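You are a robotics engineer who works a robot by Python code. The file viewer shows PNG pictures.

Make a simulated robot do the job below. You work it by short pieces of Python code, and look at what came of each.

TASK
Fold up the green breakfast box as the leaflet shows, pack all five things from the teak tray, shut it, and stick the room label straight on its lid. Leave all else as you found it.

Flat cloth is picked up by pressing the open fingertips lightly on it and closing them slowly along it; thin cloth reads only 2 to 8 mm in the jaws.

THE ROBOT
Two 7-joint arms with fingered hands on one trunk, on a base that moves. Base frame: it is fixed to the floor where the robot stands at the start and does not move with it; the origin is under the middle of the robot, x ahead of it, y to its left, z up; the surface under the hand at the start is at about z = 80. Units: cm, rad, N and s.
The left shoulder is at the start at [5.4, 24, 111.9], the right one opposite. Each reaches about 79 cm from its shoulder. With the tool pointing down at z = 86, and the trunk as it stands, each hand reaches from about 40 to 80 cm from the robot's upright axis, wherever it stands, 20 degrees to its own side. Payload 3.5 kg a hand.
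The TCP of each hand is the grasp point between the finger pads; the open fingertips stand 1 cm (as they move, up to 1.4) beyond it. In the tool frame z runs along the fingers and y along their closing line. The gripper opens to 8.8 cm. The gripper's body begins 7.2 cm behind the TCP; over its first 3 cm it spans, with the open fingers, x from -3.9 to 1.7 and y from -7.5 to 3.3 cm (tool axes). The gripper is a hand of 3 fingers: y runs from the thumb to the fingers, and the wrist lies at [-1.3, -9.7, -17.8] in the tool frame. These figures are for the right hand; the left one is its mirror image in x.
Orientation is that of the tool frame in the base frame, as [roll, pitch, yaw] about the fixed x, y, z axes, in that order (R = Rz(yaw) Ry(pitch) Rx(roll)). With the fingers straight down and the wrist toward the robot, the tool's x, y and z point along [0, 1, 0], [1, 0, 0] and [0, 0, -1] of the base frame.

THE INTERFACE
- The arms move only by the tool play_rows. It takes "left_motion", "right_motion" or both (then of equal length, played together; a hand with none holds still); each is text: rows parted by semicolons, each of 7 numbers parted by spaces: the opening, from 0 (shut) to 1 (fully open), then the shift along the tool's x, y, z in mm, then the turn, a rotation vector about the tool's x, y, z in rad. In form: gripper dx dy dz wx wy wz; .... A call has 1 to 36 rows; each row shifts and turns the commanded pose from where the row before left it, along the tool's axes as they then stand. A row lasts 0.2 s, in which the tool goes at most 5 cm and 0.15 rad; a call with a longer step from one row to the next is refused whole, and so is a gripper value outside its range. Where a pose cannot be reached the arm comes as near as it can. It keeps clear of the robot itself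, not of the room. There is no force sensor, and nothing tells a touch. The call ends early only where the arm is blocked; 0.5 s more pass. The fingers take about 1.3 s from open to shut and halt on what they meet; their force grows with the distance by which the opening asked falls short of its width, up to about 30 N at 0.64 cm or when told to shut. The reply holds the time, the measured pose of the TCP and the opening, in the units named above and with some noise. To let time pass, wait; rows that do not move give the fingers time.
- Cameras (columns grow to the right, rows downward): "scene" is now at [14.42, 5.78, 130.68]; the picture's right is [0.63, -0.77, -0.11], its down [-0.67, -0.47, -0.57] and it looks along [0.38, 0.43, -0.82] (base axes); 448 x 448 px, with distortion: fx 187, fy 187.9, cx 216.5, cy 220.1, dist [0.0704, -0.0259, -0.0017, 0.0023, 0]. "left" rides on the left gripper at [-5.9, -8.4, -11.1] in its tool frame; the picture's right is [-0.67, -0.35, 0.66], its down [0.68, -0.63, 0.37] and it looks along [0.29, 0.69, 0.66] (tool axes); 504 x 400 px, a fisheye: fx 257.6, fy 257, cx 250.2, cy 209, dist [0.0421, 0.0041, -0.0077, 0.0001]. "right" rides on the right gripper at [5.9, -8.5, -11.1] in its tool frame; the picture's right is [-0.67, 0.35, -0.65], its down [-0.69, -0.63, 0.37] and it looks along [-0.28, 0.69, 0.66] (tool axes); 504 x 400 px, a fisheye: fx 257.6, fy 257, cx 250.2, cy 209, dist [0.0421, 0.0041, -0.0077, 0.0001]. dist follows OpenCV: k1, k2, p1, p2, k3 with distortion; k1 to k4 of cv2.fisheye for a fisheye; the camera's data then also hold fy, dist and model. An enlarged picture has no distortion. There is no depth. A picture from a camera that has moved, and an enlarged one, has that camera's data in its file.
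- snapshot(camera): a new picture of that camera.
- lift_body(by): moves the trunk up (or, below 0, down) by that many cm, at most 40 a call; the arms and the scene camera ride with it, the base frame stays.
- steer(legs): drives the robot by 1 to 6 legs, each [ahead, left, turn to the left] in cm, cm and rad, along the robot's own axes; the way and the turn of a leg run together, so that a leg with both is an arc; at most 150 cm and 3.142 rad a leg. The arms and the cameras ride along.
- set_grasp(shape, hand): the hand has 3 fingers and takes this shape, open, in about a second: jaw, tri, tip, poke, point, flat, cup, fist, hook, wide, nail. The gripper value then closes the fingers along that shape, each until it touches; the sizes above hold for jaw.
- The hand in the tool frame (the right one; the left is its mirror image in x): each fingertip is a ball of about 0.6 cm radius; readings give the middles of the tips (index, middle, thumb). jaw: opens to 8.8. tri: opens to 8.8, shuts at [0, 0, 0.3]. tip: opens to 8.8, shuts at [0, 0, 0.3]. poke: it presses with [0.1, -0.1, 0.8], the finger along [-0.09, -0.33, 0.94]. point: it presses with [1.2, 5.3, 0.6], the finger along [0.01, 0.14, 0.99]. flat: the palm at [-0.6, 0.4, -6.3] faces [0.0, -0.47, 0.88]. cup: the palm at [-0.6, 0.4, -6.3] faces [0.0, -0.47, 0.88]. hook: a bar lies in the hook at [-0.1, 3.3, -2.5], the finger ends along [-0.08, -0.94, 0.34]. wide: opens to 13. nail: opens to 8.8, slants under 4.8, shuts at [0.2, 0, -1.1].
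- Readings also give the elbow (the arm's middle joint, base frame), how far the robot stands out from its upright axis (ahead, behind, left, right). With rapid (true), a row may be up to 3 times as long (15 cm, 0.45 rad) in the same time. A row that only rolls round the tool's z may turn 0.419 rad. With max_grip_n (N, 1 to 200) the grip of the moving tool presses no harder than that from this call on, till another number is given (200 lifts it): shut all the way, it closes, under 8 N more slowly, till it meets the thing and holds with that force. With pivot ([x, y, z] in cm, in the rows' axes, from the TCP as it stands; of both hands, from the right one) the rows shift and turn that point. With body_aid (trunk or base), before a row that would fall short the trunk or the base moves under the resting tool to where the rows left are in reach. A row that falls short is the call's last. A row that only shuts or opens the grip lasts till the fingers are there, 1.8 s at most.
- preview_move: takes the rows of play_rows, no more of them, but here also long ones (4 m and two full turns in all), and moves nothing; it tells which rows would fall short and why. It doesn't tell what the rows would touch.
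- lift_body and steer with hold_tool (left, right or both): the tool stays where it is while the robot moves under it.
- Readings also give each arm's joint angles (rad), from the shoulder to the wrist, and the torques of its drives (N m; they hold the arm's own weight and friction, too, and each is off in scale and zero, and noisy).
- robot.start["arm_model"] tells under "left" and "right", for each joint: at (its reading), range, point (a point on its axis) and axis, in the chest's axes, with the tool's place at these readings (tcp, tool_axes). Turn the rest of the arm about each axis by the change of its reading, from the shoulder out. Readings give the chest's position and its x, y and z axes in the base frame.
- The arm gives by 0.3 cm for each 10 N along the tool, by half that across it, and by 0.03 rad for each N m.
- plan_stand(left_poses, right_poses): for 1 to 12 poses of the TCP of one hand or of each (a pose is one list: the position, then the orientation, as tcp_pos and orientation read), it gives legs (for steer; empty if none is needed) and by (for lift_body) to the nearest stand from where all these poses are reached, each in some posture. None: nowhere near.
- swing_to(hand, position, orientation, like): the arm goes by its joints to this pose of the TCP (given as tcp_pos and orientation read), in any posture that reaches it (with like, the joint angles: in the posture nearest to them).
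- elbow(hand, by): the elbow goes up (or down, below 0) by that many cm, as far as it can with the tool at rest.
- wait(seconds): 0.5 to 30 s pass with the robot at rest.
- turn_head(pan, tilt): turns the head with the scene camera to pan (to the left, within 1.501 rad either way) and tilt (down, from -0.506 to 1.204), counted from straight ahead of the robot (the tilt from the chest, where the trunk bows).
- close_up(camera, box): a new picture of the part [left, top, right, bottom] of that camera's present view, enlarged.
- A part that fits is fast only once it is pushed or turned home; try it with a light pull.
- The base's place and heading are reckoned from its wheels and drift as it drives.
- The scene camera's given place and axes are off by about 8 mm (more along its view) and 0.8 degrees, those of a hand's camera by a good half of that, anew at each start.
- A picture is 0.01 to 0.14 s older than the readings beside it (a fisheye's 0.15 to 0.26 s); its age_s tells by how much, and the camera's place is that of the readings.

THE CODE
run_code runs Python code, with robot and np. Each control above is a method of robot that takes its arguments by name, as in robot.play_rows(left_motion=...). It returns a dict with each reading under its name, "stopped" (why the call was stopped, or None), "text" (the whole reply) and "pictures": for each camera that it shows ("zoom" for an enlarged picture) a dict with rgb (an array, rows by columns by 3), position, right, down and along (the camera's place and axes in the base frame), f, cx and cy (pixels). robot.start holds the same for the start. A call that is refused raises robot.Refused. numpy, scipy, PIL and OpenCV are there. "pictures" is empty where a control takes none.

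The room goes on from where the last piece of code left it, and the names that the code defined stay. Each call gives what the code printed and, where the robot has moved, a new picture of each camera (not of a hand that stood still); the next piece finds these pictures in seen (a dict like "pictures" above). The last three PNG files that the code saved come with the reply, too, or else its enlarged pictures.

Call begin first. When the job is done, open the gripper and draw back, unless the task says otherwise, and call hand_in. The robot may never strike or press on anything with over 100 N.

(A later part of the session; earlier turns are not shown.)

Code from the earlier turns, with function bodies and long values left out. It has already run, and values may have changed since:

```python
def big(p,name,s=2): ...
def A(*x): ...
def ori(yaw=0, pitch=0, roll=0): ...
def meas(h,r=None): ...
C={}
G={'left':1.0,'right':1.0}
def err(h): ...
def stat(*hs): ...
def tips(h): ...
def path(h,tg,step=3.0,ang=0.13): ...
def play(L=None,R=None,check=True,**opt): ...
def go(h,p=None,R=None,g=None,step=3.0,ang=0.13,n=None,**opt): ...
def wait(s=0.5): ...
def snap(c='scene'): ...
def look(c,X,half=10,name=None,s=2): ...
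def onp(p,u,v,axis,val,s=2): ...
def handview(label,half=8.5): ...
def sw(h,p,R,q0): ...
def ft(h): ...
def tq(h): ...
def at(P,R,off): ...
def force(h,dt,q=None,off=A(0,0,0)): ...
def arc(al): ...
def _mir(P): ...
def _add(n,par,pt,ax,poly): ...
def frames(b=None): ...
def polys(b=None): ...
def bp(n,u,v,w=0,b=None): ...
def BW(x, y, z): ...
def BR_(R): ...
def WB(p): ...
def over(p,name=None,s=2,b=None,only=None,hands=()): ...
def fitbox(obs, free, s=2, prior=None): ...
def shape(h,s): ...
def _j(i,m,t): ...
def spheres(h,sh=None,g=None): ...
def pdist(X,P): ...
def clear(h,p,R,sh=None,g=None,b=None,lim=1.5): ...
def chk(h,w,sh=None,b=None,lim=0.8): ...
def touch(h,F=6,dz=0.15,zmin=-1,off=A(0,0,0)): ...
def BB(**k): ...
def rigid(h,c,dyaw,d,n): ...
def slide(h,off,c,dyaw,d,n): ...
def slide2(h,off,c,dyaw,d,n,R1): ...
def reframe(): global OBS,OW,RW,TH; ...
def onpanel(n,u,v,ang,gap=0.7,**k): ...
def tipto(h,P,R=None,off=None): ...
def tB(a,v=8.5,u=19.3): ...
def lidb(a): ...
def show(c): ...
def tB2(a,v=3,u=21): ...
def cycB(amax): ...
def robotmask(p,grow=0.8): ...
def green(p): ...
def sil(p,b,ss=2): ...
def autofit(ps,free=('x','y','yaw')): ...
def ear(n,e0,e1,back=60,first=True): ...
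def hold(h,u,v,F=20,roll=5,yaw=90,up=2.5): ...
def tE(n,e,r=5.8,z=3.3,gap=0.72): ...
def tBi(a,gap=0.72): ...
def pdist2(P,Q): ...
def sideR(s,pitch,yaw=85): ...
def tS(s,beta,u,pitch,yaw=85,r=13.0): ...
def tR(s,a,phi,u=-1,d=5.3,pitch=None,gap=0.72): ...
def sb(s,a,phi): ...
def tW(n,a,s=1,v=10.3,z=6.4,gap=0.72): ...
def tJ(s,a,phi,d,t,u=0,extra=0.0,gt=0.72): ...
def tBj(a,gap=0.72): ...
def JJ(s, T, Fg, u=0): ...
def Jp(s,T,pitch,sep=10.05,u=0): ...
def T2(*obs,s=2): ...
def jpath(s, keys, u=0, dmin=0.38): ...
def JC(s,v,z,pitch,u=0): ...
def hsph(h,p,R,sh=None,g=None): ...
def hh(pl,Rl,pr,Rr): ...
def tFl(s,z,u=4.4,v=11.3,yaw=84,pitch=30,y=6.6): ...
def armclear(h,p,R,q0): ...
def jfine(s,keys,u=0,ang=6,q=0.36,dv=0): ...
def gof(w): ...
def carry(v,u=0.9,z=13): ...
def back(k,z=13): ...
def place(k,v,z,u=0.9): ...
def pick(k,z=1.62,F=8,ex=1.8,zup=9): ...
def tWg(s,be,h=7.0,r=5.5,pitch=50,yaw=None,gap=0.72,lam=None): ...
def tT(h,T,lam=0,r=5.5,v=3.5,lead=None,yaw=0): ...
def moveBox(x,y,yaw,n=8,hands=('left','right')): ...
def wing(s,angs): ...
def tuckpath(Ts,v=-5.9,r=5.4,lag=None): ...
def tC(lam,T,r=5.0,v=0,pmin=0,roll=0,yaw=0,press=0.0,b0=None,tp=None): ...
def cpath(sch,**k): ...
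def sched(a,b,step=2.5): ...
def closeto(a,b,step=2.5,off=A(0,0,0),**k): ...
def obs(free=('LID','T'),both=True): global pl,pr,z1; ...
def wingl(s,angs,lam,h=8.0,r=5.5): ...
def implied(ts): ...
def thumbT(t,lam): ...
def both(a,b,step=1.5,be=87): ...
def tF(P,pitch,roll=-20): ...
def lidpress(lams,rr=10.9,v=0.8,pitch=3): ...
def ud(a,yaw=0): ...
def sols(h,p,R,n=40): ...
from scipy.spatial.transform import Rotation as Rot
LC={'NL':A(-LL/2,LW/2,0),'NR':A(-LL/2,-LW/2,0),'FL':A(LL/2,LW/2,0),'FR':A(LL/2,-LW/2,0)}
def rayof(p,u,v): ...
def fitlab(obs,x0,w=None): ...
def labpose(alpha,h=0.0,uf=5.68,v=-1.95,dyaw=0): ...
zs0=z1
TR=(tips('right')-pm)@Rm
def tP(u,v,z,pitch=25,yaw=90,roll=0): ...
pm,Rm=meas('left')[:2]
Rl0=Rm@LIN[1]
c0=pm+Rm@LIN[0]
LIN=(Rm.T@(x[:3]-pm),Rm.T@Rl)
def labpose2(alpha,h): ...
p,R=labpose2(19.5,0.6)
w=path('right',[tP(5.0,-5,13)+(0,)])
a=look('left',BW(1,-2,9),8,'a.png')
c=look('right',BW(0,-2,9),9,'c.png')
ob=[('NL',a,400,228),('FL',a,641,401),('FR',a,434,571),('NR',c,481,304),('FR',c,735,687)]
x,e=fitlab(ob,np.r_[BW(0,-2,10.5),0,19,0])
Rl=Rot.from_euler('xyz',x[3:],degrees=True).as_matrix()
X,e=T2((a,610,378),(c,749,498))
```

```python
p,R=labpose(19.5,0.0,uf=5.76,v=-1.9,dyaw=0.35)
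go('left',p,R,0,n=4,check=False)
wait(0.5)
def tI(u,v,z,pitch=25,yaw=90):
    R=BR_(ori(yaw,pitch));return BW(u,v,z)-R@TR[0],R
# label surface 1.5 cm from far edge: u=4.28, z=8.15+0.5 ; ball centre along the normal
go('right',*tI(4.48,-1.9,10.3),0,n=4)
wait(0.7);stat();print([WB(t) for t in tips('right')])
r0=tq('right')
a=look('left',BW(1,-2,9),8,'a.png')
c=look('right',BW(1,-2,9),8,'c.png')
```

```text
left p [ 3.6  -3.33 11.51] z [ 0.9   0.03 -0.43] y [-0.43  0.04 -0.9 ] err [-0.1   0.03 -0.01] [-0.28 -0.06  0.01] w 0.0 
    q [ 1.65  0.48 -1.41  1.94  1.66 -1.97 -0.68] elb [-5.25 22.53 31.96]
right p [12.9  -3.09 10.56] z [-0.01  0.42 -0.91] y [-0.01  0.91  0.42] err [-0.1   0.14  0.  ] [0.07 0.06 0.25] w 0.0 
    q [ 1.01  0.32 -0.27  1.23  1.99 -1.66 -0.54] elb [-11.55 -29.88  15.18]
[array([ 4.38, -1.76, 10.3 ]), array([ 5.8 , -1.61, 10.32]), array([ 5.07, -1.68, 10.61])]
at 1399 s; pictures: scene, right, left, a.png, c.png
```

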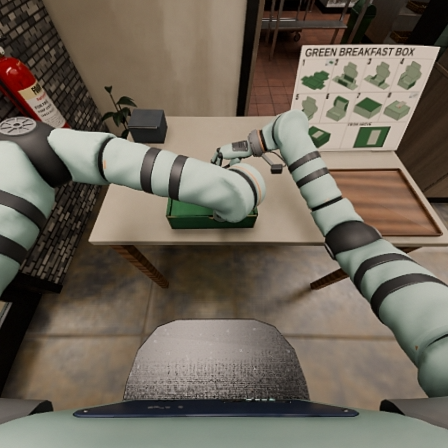

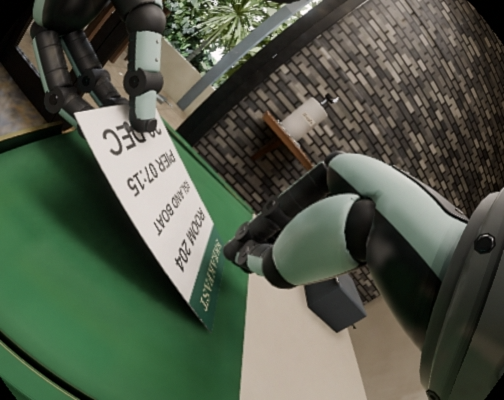

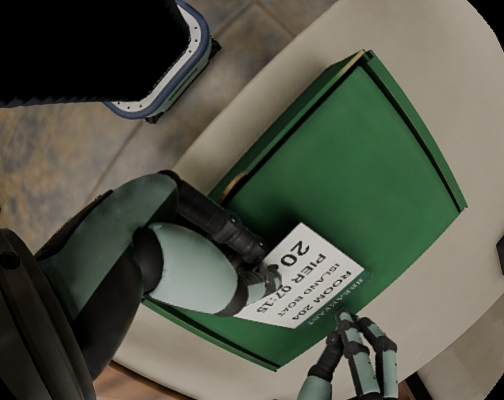

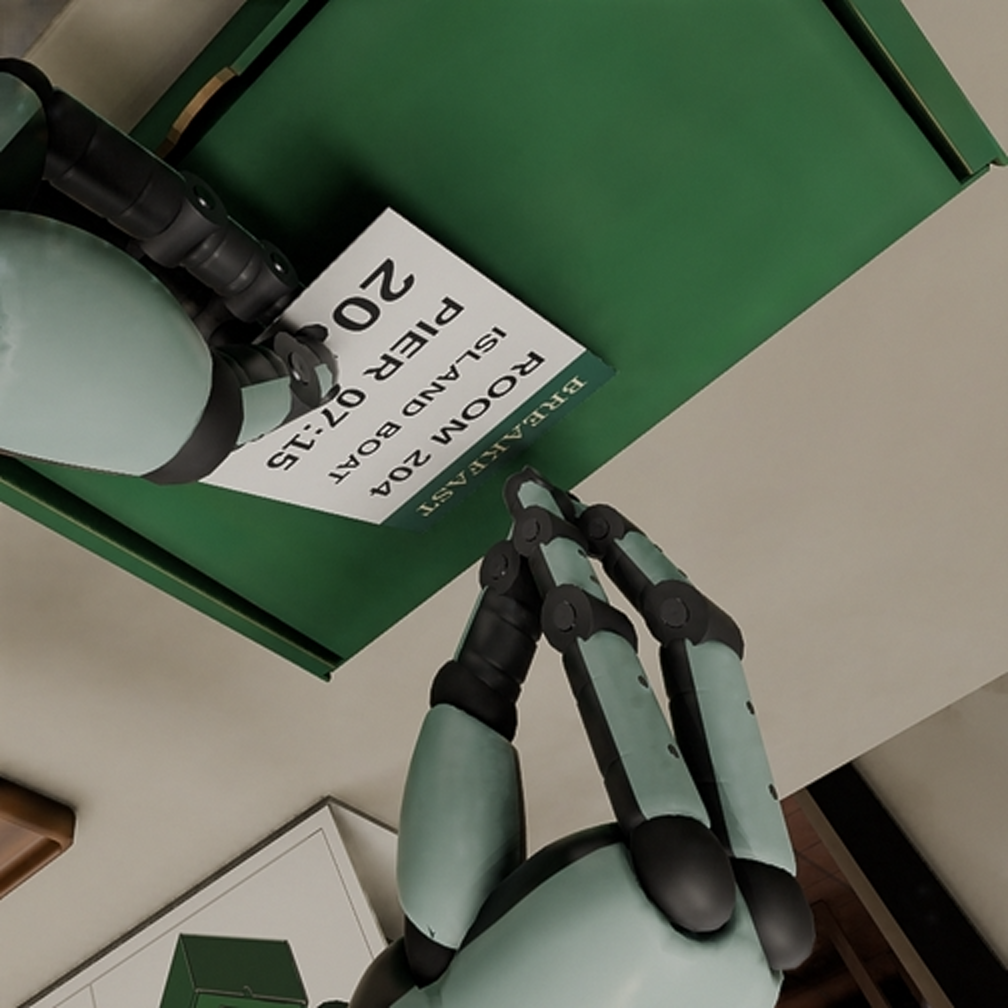

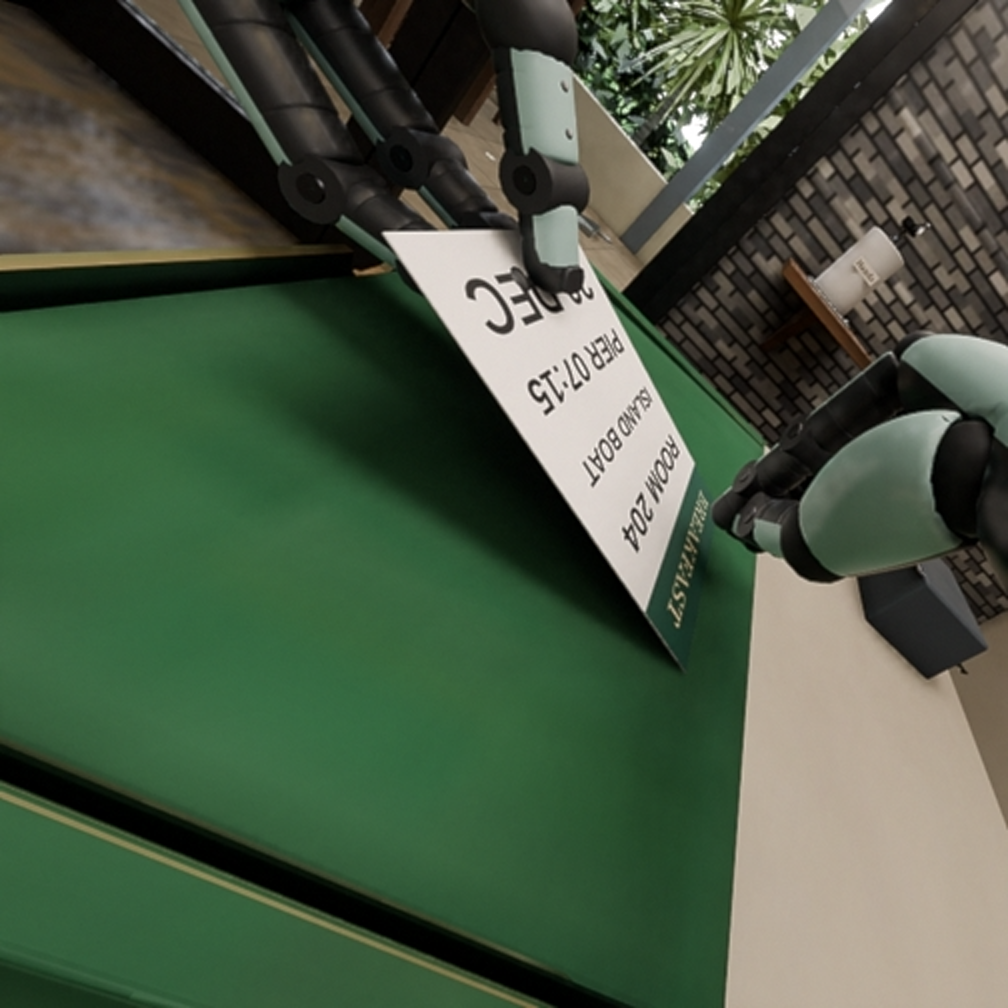

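```python
go('right',*tI(4.35,-2.0,9.8),0,n=2,check=False);r0=tq('right');e0=err('right')[0][2]
for z in (9.5,9.3,9.15,9.0,8.85,8.7):
    go('right',*tI(4.35,-2.0,z),0,n=1,check=False)
    F_=force('right',tq('right')-r0);ez=err('right')[0][2]-e0
    print(z,F_,round(ez,2),WB(tips('right')[0]))
    if F_[2]<-3.5 or ez>0.2: break
stat()
a=look('left',BW(1,-2,9),8,'a.png')
c=look('right',BW(1,-2,9),8,'c.png')
```

```text
9.5 [ 0.14 -0.5   0.59] -0.16 [ 4.36 -1.92  9.38]
9.3 [ 0.3  -0.61  0.29] -0.01 [ 4.39 -1.94  9.33]
9.15 [ 0.56 -0.67 -2.17] 0.05 [ 4.28 -1.87  9.24]
9.0 [ 0.09 -1.8  -3.44] 0.19 [ 4.29 -1.88  9.23]
8.85 [ 1.18 -0.63 -6.96] 0.21 [ 4.39 -2.04  9.1 ]
left p [ 3.58 -3.33 11.49] z [ 0.9   0.04 -0.43] y [-0.43  0.04 -0.9 ] err [-0.12  0.02 -0.03] [-0.17  0.    0.3 ] w 0.0 
    q [ 1.65  0.48 -1.41  1.93  1.66 -1.97 -0.68] elb [-5.21 22.77 31.87]
right p [12.92 -3.37  9.36] z [-0.    0.43 -0.9 ] y [-0.01  0.9   0.43] err [ 0.04 -0.04  0.25] [0.19 0.   0.13] w 0.0 
    q [ 0.99  0.31 -0.27  1.21  1.99 -1.65 -0.58] elb [-11.93 -30.04  14.59]
at 1402 s; pictures: scene, right, a.png, c.png
```

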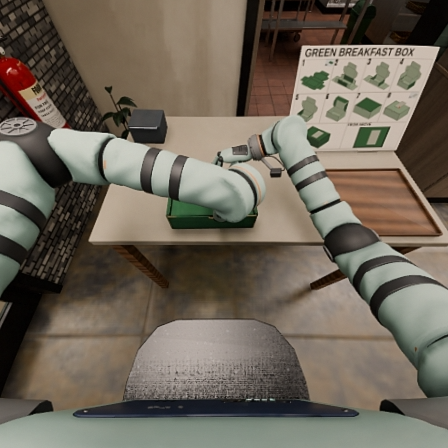

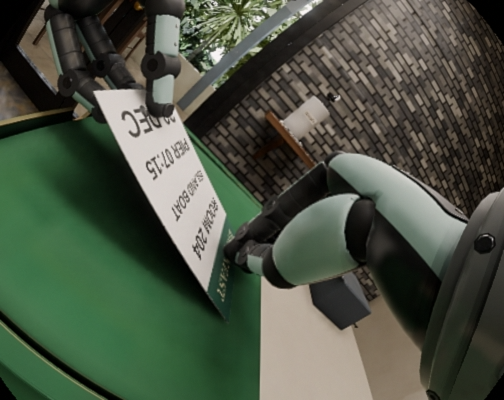

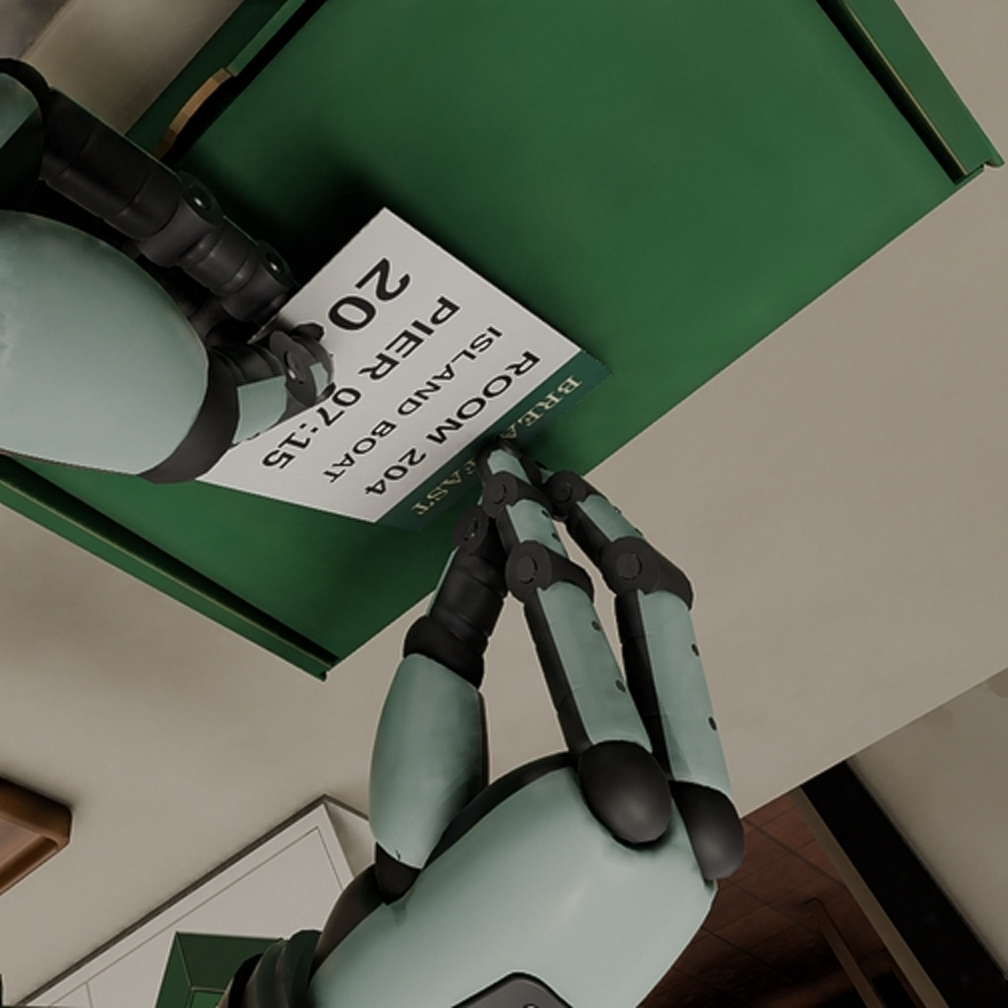

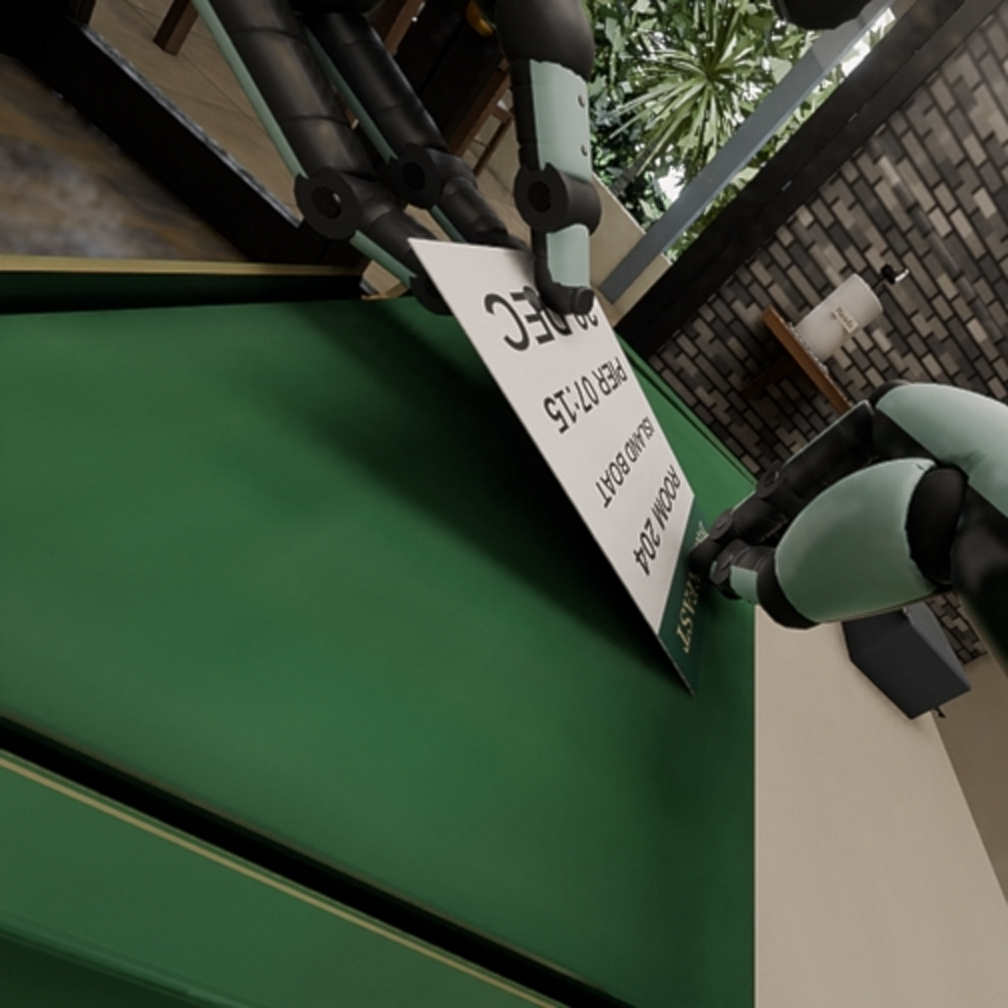

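```python
go('left',g=0.15,n=1,check=False);wait(1.0)
stat();print(force('right',tq('right')-r0),[WB(t) for t in tips('left')])
a=look('left',BW(1,-2,9),8,'a.png')
c=look('right',BW(-1,-2,9),8,'c.png')
```

```text
left p [ 3.6  -3.33 11.51] z [ 0.9   0.03 -0.43] y [-0.43  0.04 -0.9 ] err [-0.1   0.03 -0.01] [-0.28 -0.06  0.13] w 1.46 
    q [ 1.65  0.48 -1.41  1.94  1.66 -1.97 -0.68] elb [-5.05 22.81 31.73]
right p [12.96 -3.31  9.31] z [-0.01  0.42 -0.91] y [-0.01  0.91  0.42] err [0.08 0.02 0.2 ] [0.13 0.06 0.13] w 0.0 
    q [ 0.99  0.31 -0.27  1.21  1.98 -1.65 -0.58] elb [-12.11 -29.71  14.43]
[ 0.19 -1.07 -0.94] [array([-4.68, -1.23, 10.2 ]), array([-4.71, -2.68, 10.18]), array([-3.59, -1.87, 12.71])]
at 1405 s; pictures: scene, left, a.png, c.png
```

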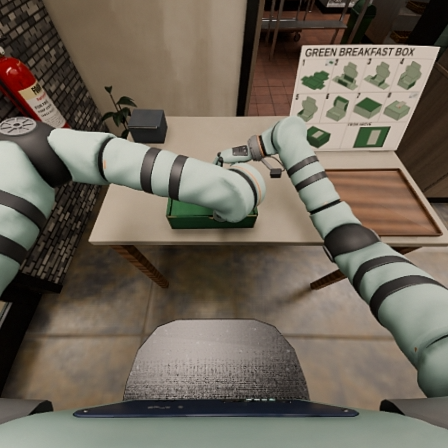

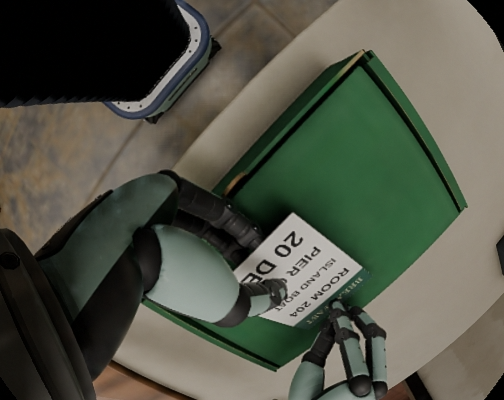

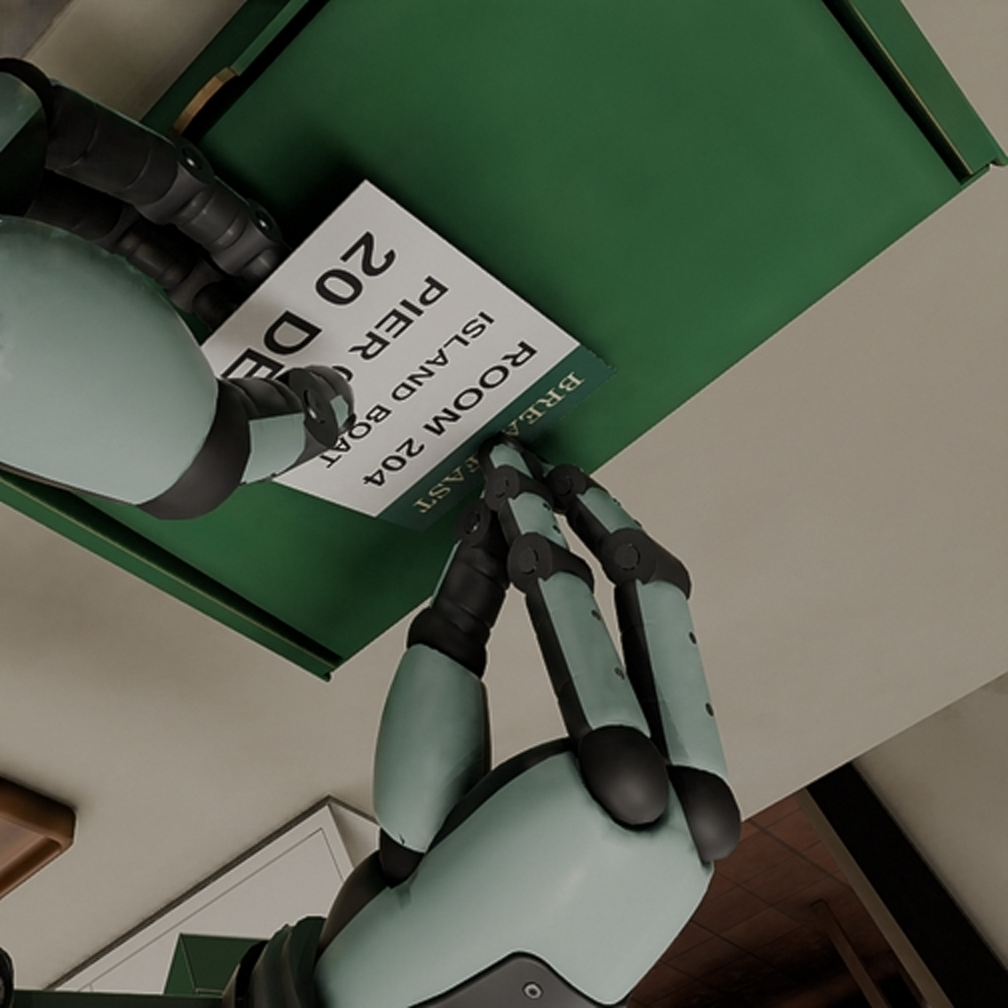

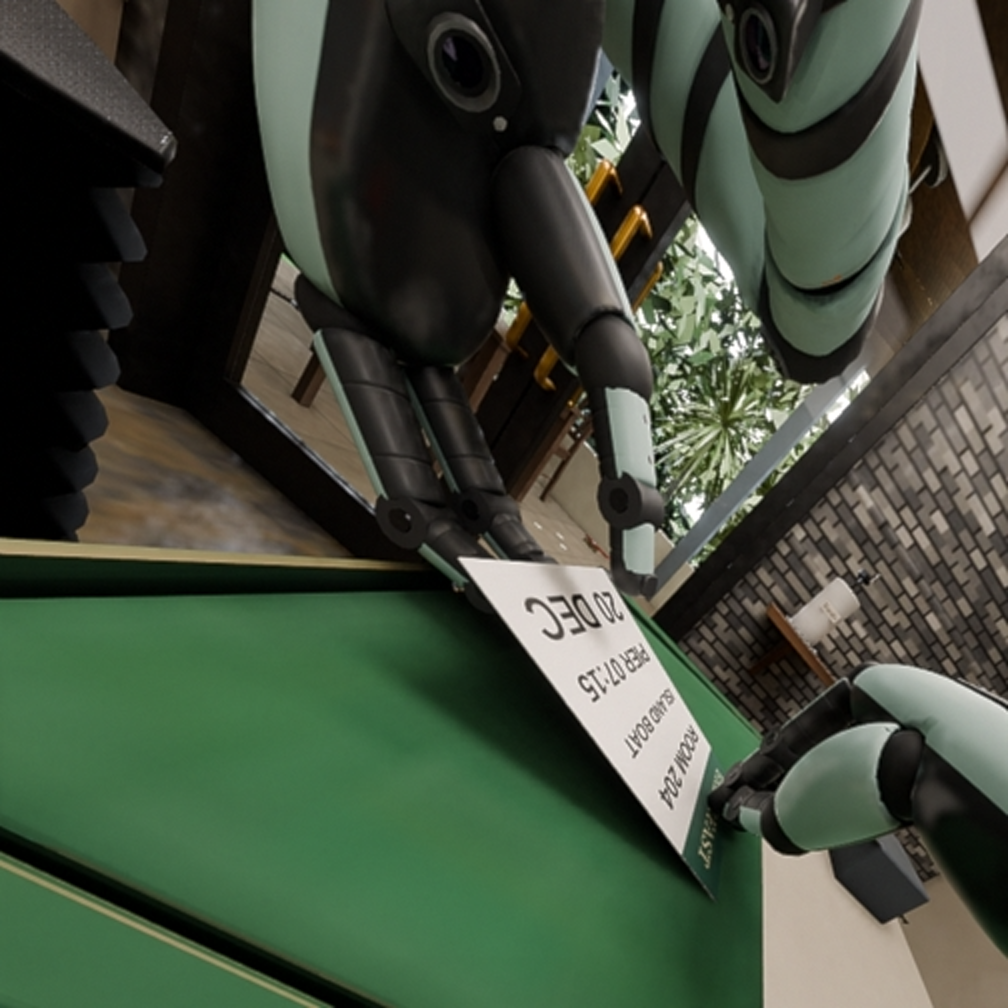

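```python
go('right',*tI(4.35,-2.0,8.7),0,n=1,check=False)
print(force('right',tq('right')-r0))
pL,RL=C['left'];d=BR_(np.eye(3))@A(-1,0,0)
L=[(pL+d*s,RL,G['left'],1) for s in (0.3,0.6,0.9,1.2,1.5,1.8,2.2,2.6,3.0)]
Rr=[tI(4.35,-2.0,z)+(0,1) for z in (8.7,8.7,8.68,8.62,8.55,8.48,8.42,8.4,8.4)]
play(L=path('left',L),R=path('right',Rr),check=False)
wait(0.5);stat();print(force('right',tq('right')-r0),[WB(t) for t in tips('right')])
a=look('left',BW(0,-1,8),9,'a.png')
c=look('right',BW(-1,-2,8),8,'c.png')
```

```text
[ 0.29 -0.52 -4.61]
left p [ 0.63 -3.49 11.53] z [ 0.9   0.03 -0.43] y [-0.43  0.04 -0.9 ] err [-0.07 -0.11  0.01] [-0.28 -0.06  0.13] w 1.46 
    q [ 1.68  0.47 -1.45  2.02  1.7  -1.99 -0.55] elb [-5.13 22.14 32.48]
right p [12.92 -3.2   8.85] z [-0.    0.42 -0.91] y [-0.01  0.91  0.42] err [0.04 0.14 0.19] [ 0.13 -0.17  0.19] w 0.0 
    q [ 0.99  0.31 -0.27  1.21  1.98 -1.65 -0.59] elb [-12.2  -29.72  14.76]
[ 0.3  -1.96 -5.39] [array([ 4.44, -1.79,  8.54]), array([ 5.73, -1.74,  8.63]), array([ 4.97, -1.53,  8.96])]
at 1408 s; pictures: scene, left, a.png, c.png
```

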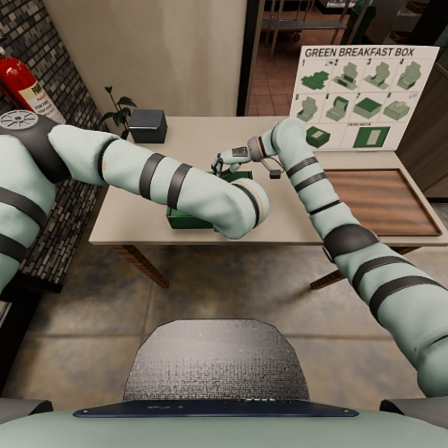

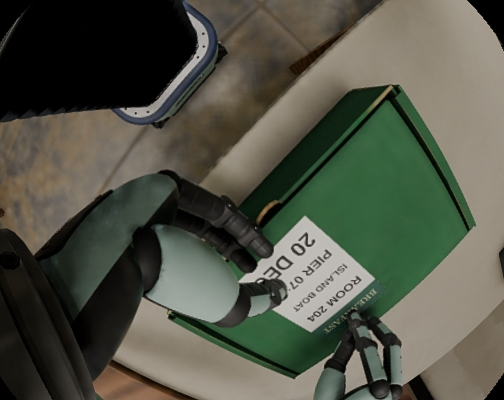

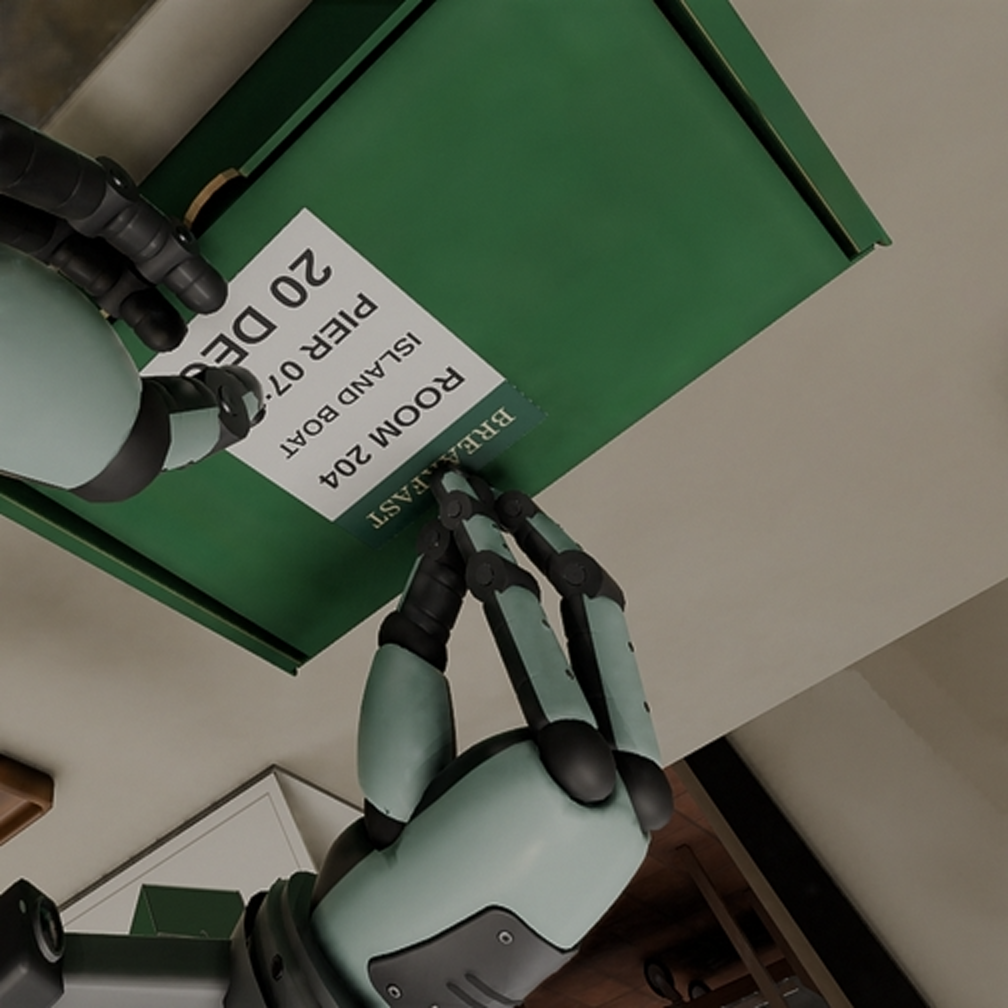

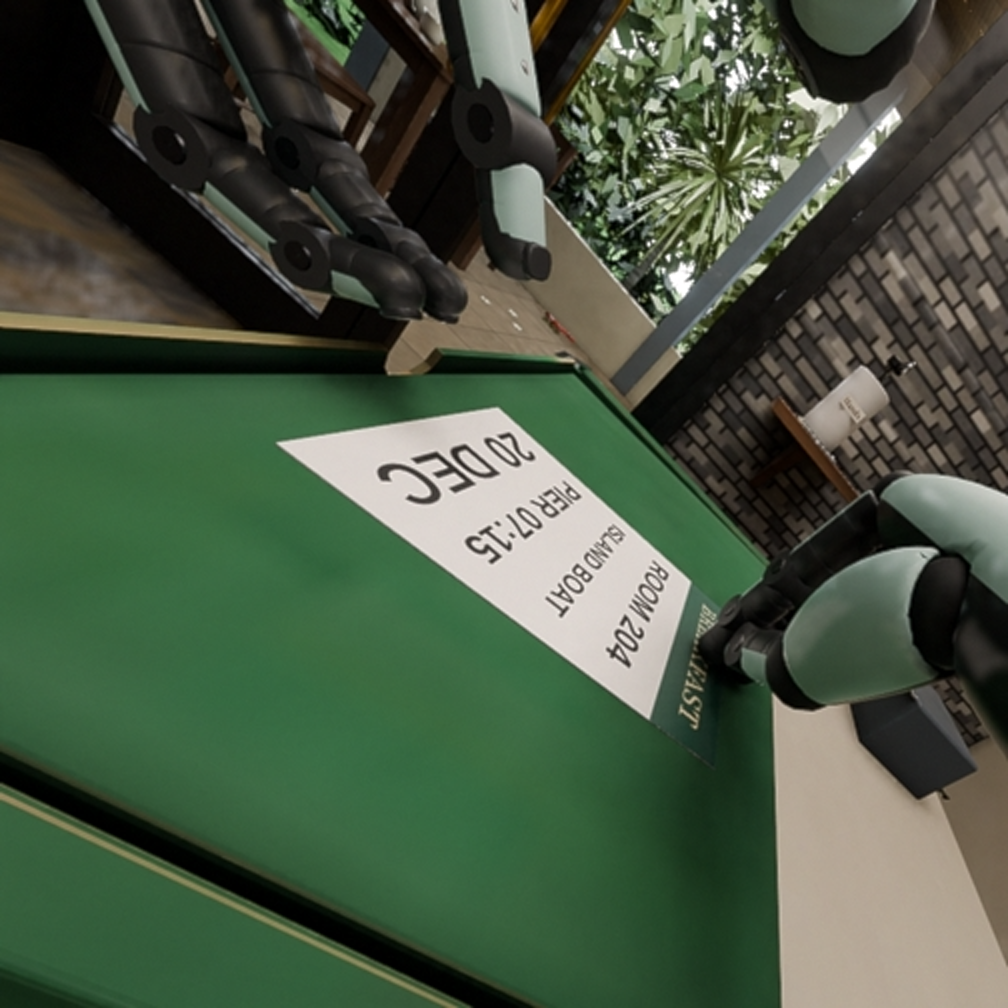

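```python
pL,RL=C['left']
w=path('left',[(pL+A(0,1,5),RL,G['left']),(A(9,17,24),RL,G['left'])]);chk('left',w);play(L=w,max_grip_n=200)
stat();print(force('right',tq('right')-r0))
z1=look('scene',BW(0,0,8),14,'z1.png')
```

```text
clear left {}
left p [ 8.94 16.97 23.96] z [ 0.9   0.03 -0.43] y [-0.43  0.04 -0.9 ] err [-0.06 -0.03 -0.04] [ 0.    0.12 -0.09] w 1.46 
    q [ 1.57  1.19 -1.08  2.14  1.9  -1.91 -1.24] elb [-13.04  41.42  37.56]
right p [12.93 -3.16  8.83] z [-0.    0.42 -0.91] y [-0.01  0.91  0.42] err [0.05 0.18 0.17] [ 0.02 -0.17  0.02] w 0.0 
    q [ 0.99  0.31 -0.27  1.2   1.98 -1.65 -0.6 ] elb [-11.92 -29.88  14.29]
[ 0.39 -0.51 -5.32]
at 1411 s; pictures: scene, left, z1.png
```

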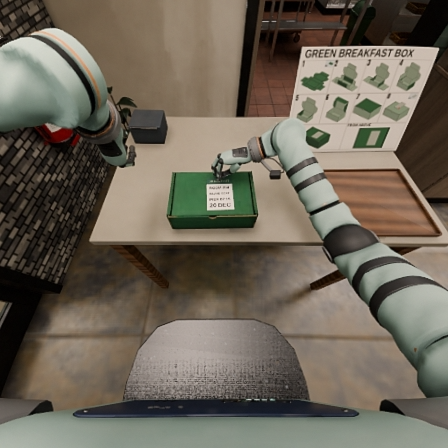

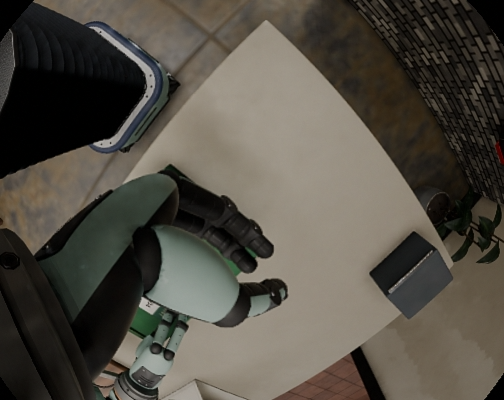

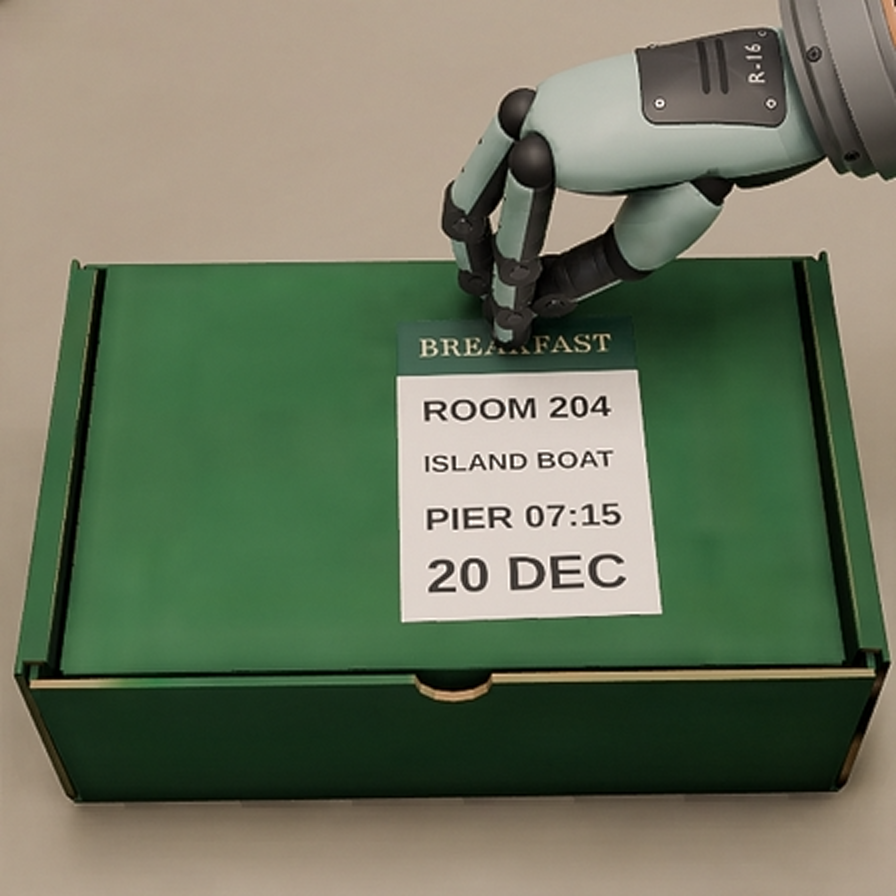

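```python
P={k:WB(onp(z1,u,v,'z',7.95)) for k,(u,v) in dict(lBL=(107,266),lBR=(792,259),lFL=(61,673),lFR=(843,664),NL=(402,622),NR=(662,613),bL=(397,376.5),bR=(637,369.5)).items()}
for k in P: print(k,P[k])
ang=lambda a,b: np.degrees(np.arctan2(*(P[b]-P[a])[1::-1]))
print('lid sides',ang('lFL','lBL'),ang('lFR','lBR'),'front',ang('lFR','lFL')-90,'back',ang('lBR','lBL')-90)
print('label sides',ang('NL','bL'),ang('NR','bR'),'near',ang('NR','NL')-90,'band',ang('bR','bL')-90)
print('lid centre',np.mean([P[k] for k in ('lBL','lBR','lFL','lFR')],0),'label centre',(P['NL']+P['NR'])/2+A(5.68,0.1,0))
```

```text
lBL [ 7.72 11.25  7.95]
lBR [  7.76 -11.29   7.95]
lFL [-8.03 11.08  7.95]
lFR [ -8.03 -11.14   7.95]
NL [-6.43  1.43  7.95]
NR [-6.22 -6.09  7.95]
bL [2.85 1.68 7.95]
bR [ 3.04 -5.9   7.95]
lid sides 0.6279833795288509 -0.5315983723931968 front -0.003180655642097463 back 0.09146207341409252
label sides 1.5315340957493198 1.208573822555037 near 1.6055374594245677 band 1.457278728239558
lid centre [-0.15 -0.02  7.95] label centre [-0.64 -2.23  7.95]
at 1411 s; pictures: none, as the robot has not moved
```

```python
go('right',*tI(4.35,-2.0,8.5),0,n=1,check=False);print(force('right',tq('right')-r0))
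go('right',*tI(4.9,-2.0,8.5),0,n=4,check=False);print(force('right',tq('right')-r0),[WB(t) for t in tips('right')])
z2=look('scene',BW(0,0,8),14,'z2.png')
```

```text
[-0.01 -0.84 -3.79]
[ 1.97  0.71 -2.38] [array([ 4.96, -1.79,  8.61]), array([ 6.25, -1.75,  8.7 ]), array([ 5.5 , -1.53,  9.03])]
at 1413 s; pictures: scene, right, z2.png
```

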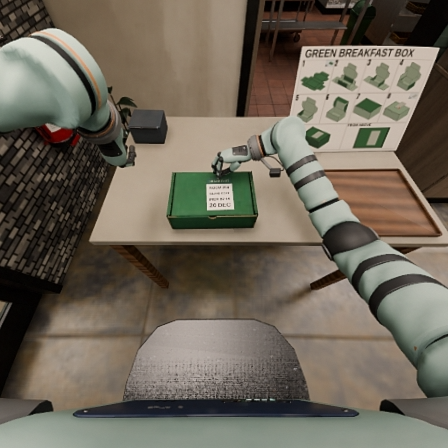

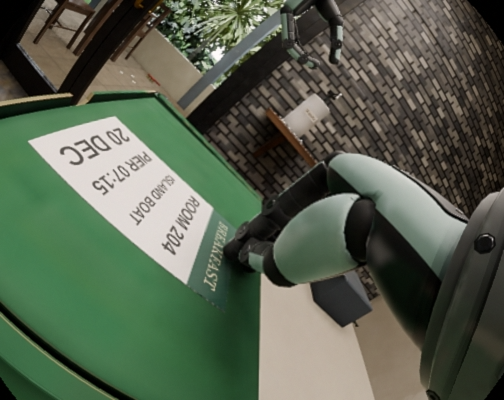

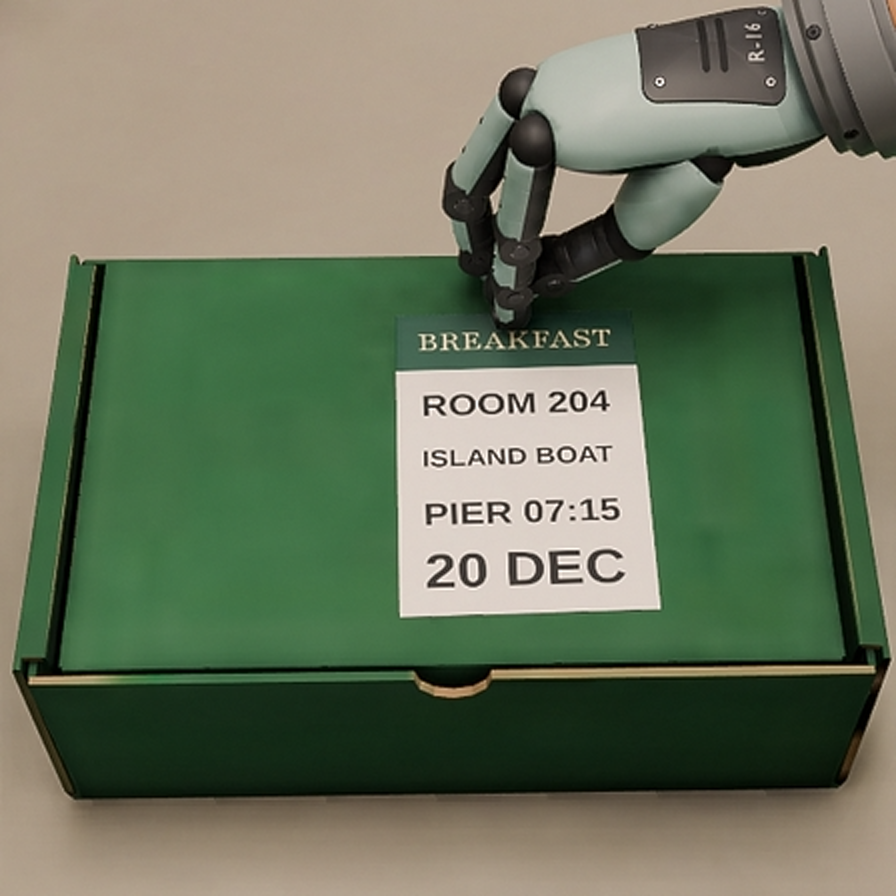

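```python
go('right',*tI(4.9,-2.0,9.8),0,n=2,check=False)
grid=[(2.9,-2.2),(2.9,0.6),(-1.3,0.5),(-5.4,0.4),(-5.4,-2.4),(-1.3,-2.3),(-1.2,-5.1),(-5.3,-5.2),(3.0,-5.0)]
for u,v in grid:
    go('right',*tI(u,v,9.8),0)
    r1=tq('right')
    w=path('right',[tI(u,v,8.8)+(0,1),tI(u,v,8.15)+(0,2),tI(u,v,8.15)+(0,3)]);play(R=w,check=False)
    print(u,v,force('right',tq('right')-r1),WB(tips('right')[0]))
    go('right',*tI(u,v,9.8),0,n=2,check=False)
go('right',*tI(2,-14,17),0)
z2=look('scene',BW(0,0,8),14,'z2.png')
c=look('right',BW(0,-2,8),11,'c.png')
```

```text
2.9 -2.2 [ 0.22 -0.53 -7.74] [ 2.83 -1.9   8.5 ]
2.9 0.6 [ -2.15  -2.48 -11.08] [2.98 0.62 8.57]
-1.3 0.5 [ -1.11  -2.62 -10.35] [-1.34  0.62  8.39]
-5.4 0.4 [-0.5  -1.04 -4.04] [-5.55  0.4   8.3 ]
-5.4 -2.4 [-0.64 -1.33 -6.07] [-5.34 -2.37  8.34]
-1.3 -2.3 [-0.25 -1.23 -6.91] [-1.29 -2.37  8.38]
-1.2 -5.1 [ 0.96  0.02 -7.81] [-1.21 -5.18  8.52]
-5.3 -5.2 [-0.57 -2.55 -4.79] [-5.34 -5.17  8.31]
3.0 -5.0 [ 0.45 -1.02 -8.75] [ 3.02 -4.92  8.47]
at 1443 s; pictures: scene, right, z2.png, c.png
```

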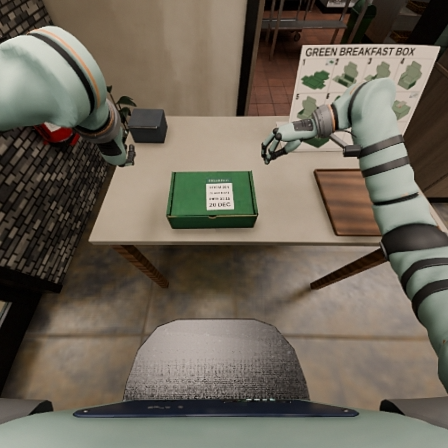

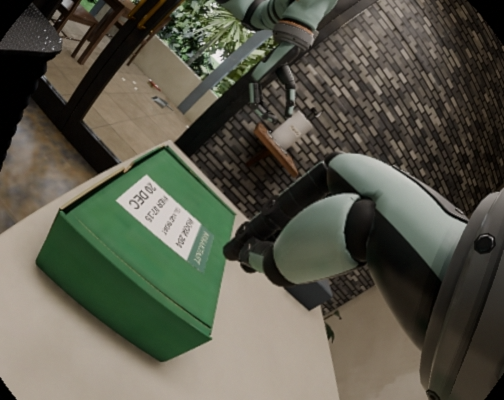

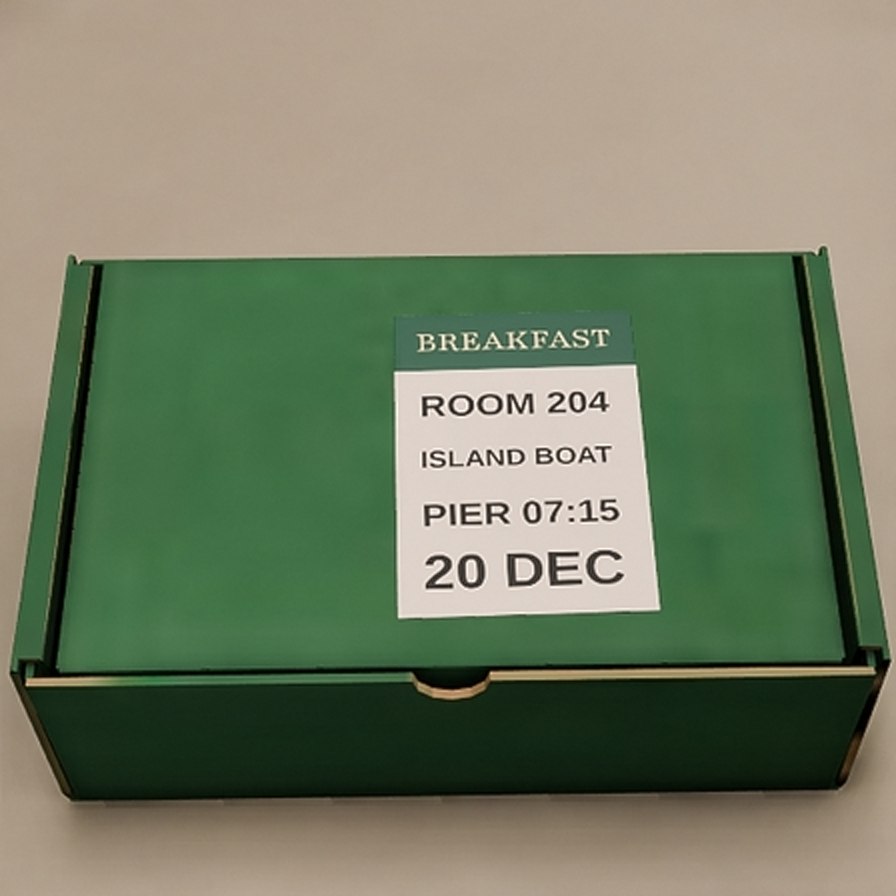

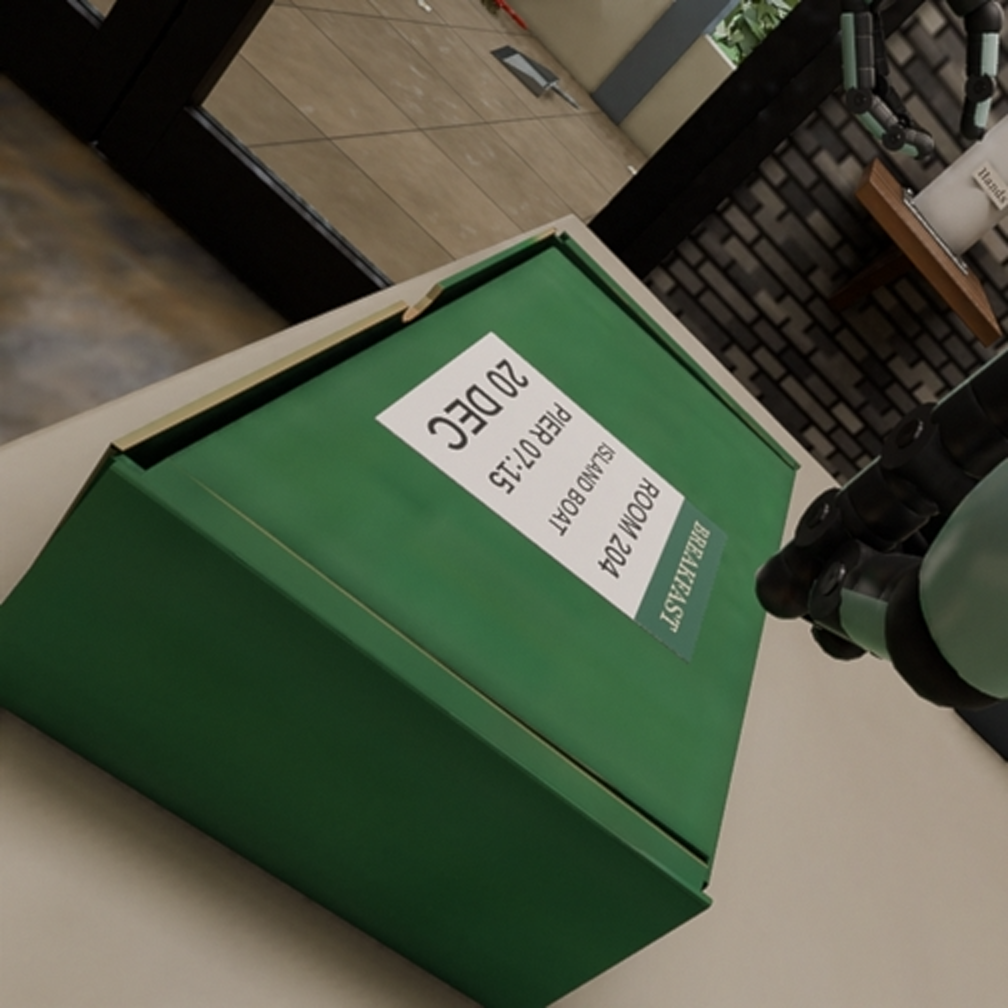

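```python
for u,v,z in [(-5.3,-5.0,7.85),(-5.3,-2.3,7.85),(-5.4,0.3,7.85),(-1.3,-2.3,7.9)]:
    go('right',*tI(u,v,10.5),0)
    r1=tq('right')
    w=path('right',[tI(u,v,8.7)+(0,2),tI(u,v,z)+(0,2),tI(u,v,z)+(0,5)]);play(R=w,check=False)
    print(u,v,force('right',tq('right')-r1),WB(tips('right')[0]))
    go('right',*tI(u,v,10.5),0,n=2,check=False)
go('right',*tI(0,-12,18),0)
go('right',*tI(-3,-24,22),0)
go('right',g=1,n=1,max_grip_n=200,check=False)
go('left',g=1,n=1,check=False)
wait(20)
stat()
z2=look('scene',BW(0,0,8),15,'z2.png')
c=look('right',BW(0,-2,6),13,'c.png')
big(snap('scene'),'s.png')
```

```text
-5.3 -5.0 [ -1.77  -1.56 -12.01] [-5.3  -4.88  8.25]
-5.3 -2.3 [  1.83  -3.22 -12.84] [-5.4  -2.15  8.27]
-5.4 0.3 [ -0.06  -1.75 -12.26] [-5.47  0.39  8.26]
-1.3 -2.3 [ -2.01  -2.12 -14.07] [-1.32 -2.16  8.29]
left p [ 8.96 16.98 23.98] z [ 0.9   0.04 -0.43] y [-0.43  0.04 -0.9 ] err [-0.04 -0.02 -0.02] [0.17 0.06 0.07] w 8.24 
    q [ 1.58  1.19 -1.08  2.14  1.91 -1.92 -1.23] elb [-13.52  41.58  37.85]
right p [  5.91 -25.21  22.27] z [-0.01  0.43 -0.9 ] y [-0.01  0.9   0.43] err [0.19 0.19 0.01] [0.19 0.06 0.19] w 8.69 
    q [ 0.85  0.9  -0.05  1.56  2.65 -1.98 -0.28] elb [-17.32 -46.61  19.99]
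at 1484 s; pictures: scene, right, left, z2.png, c.png, s.png
```

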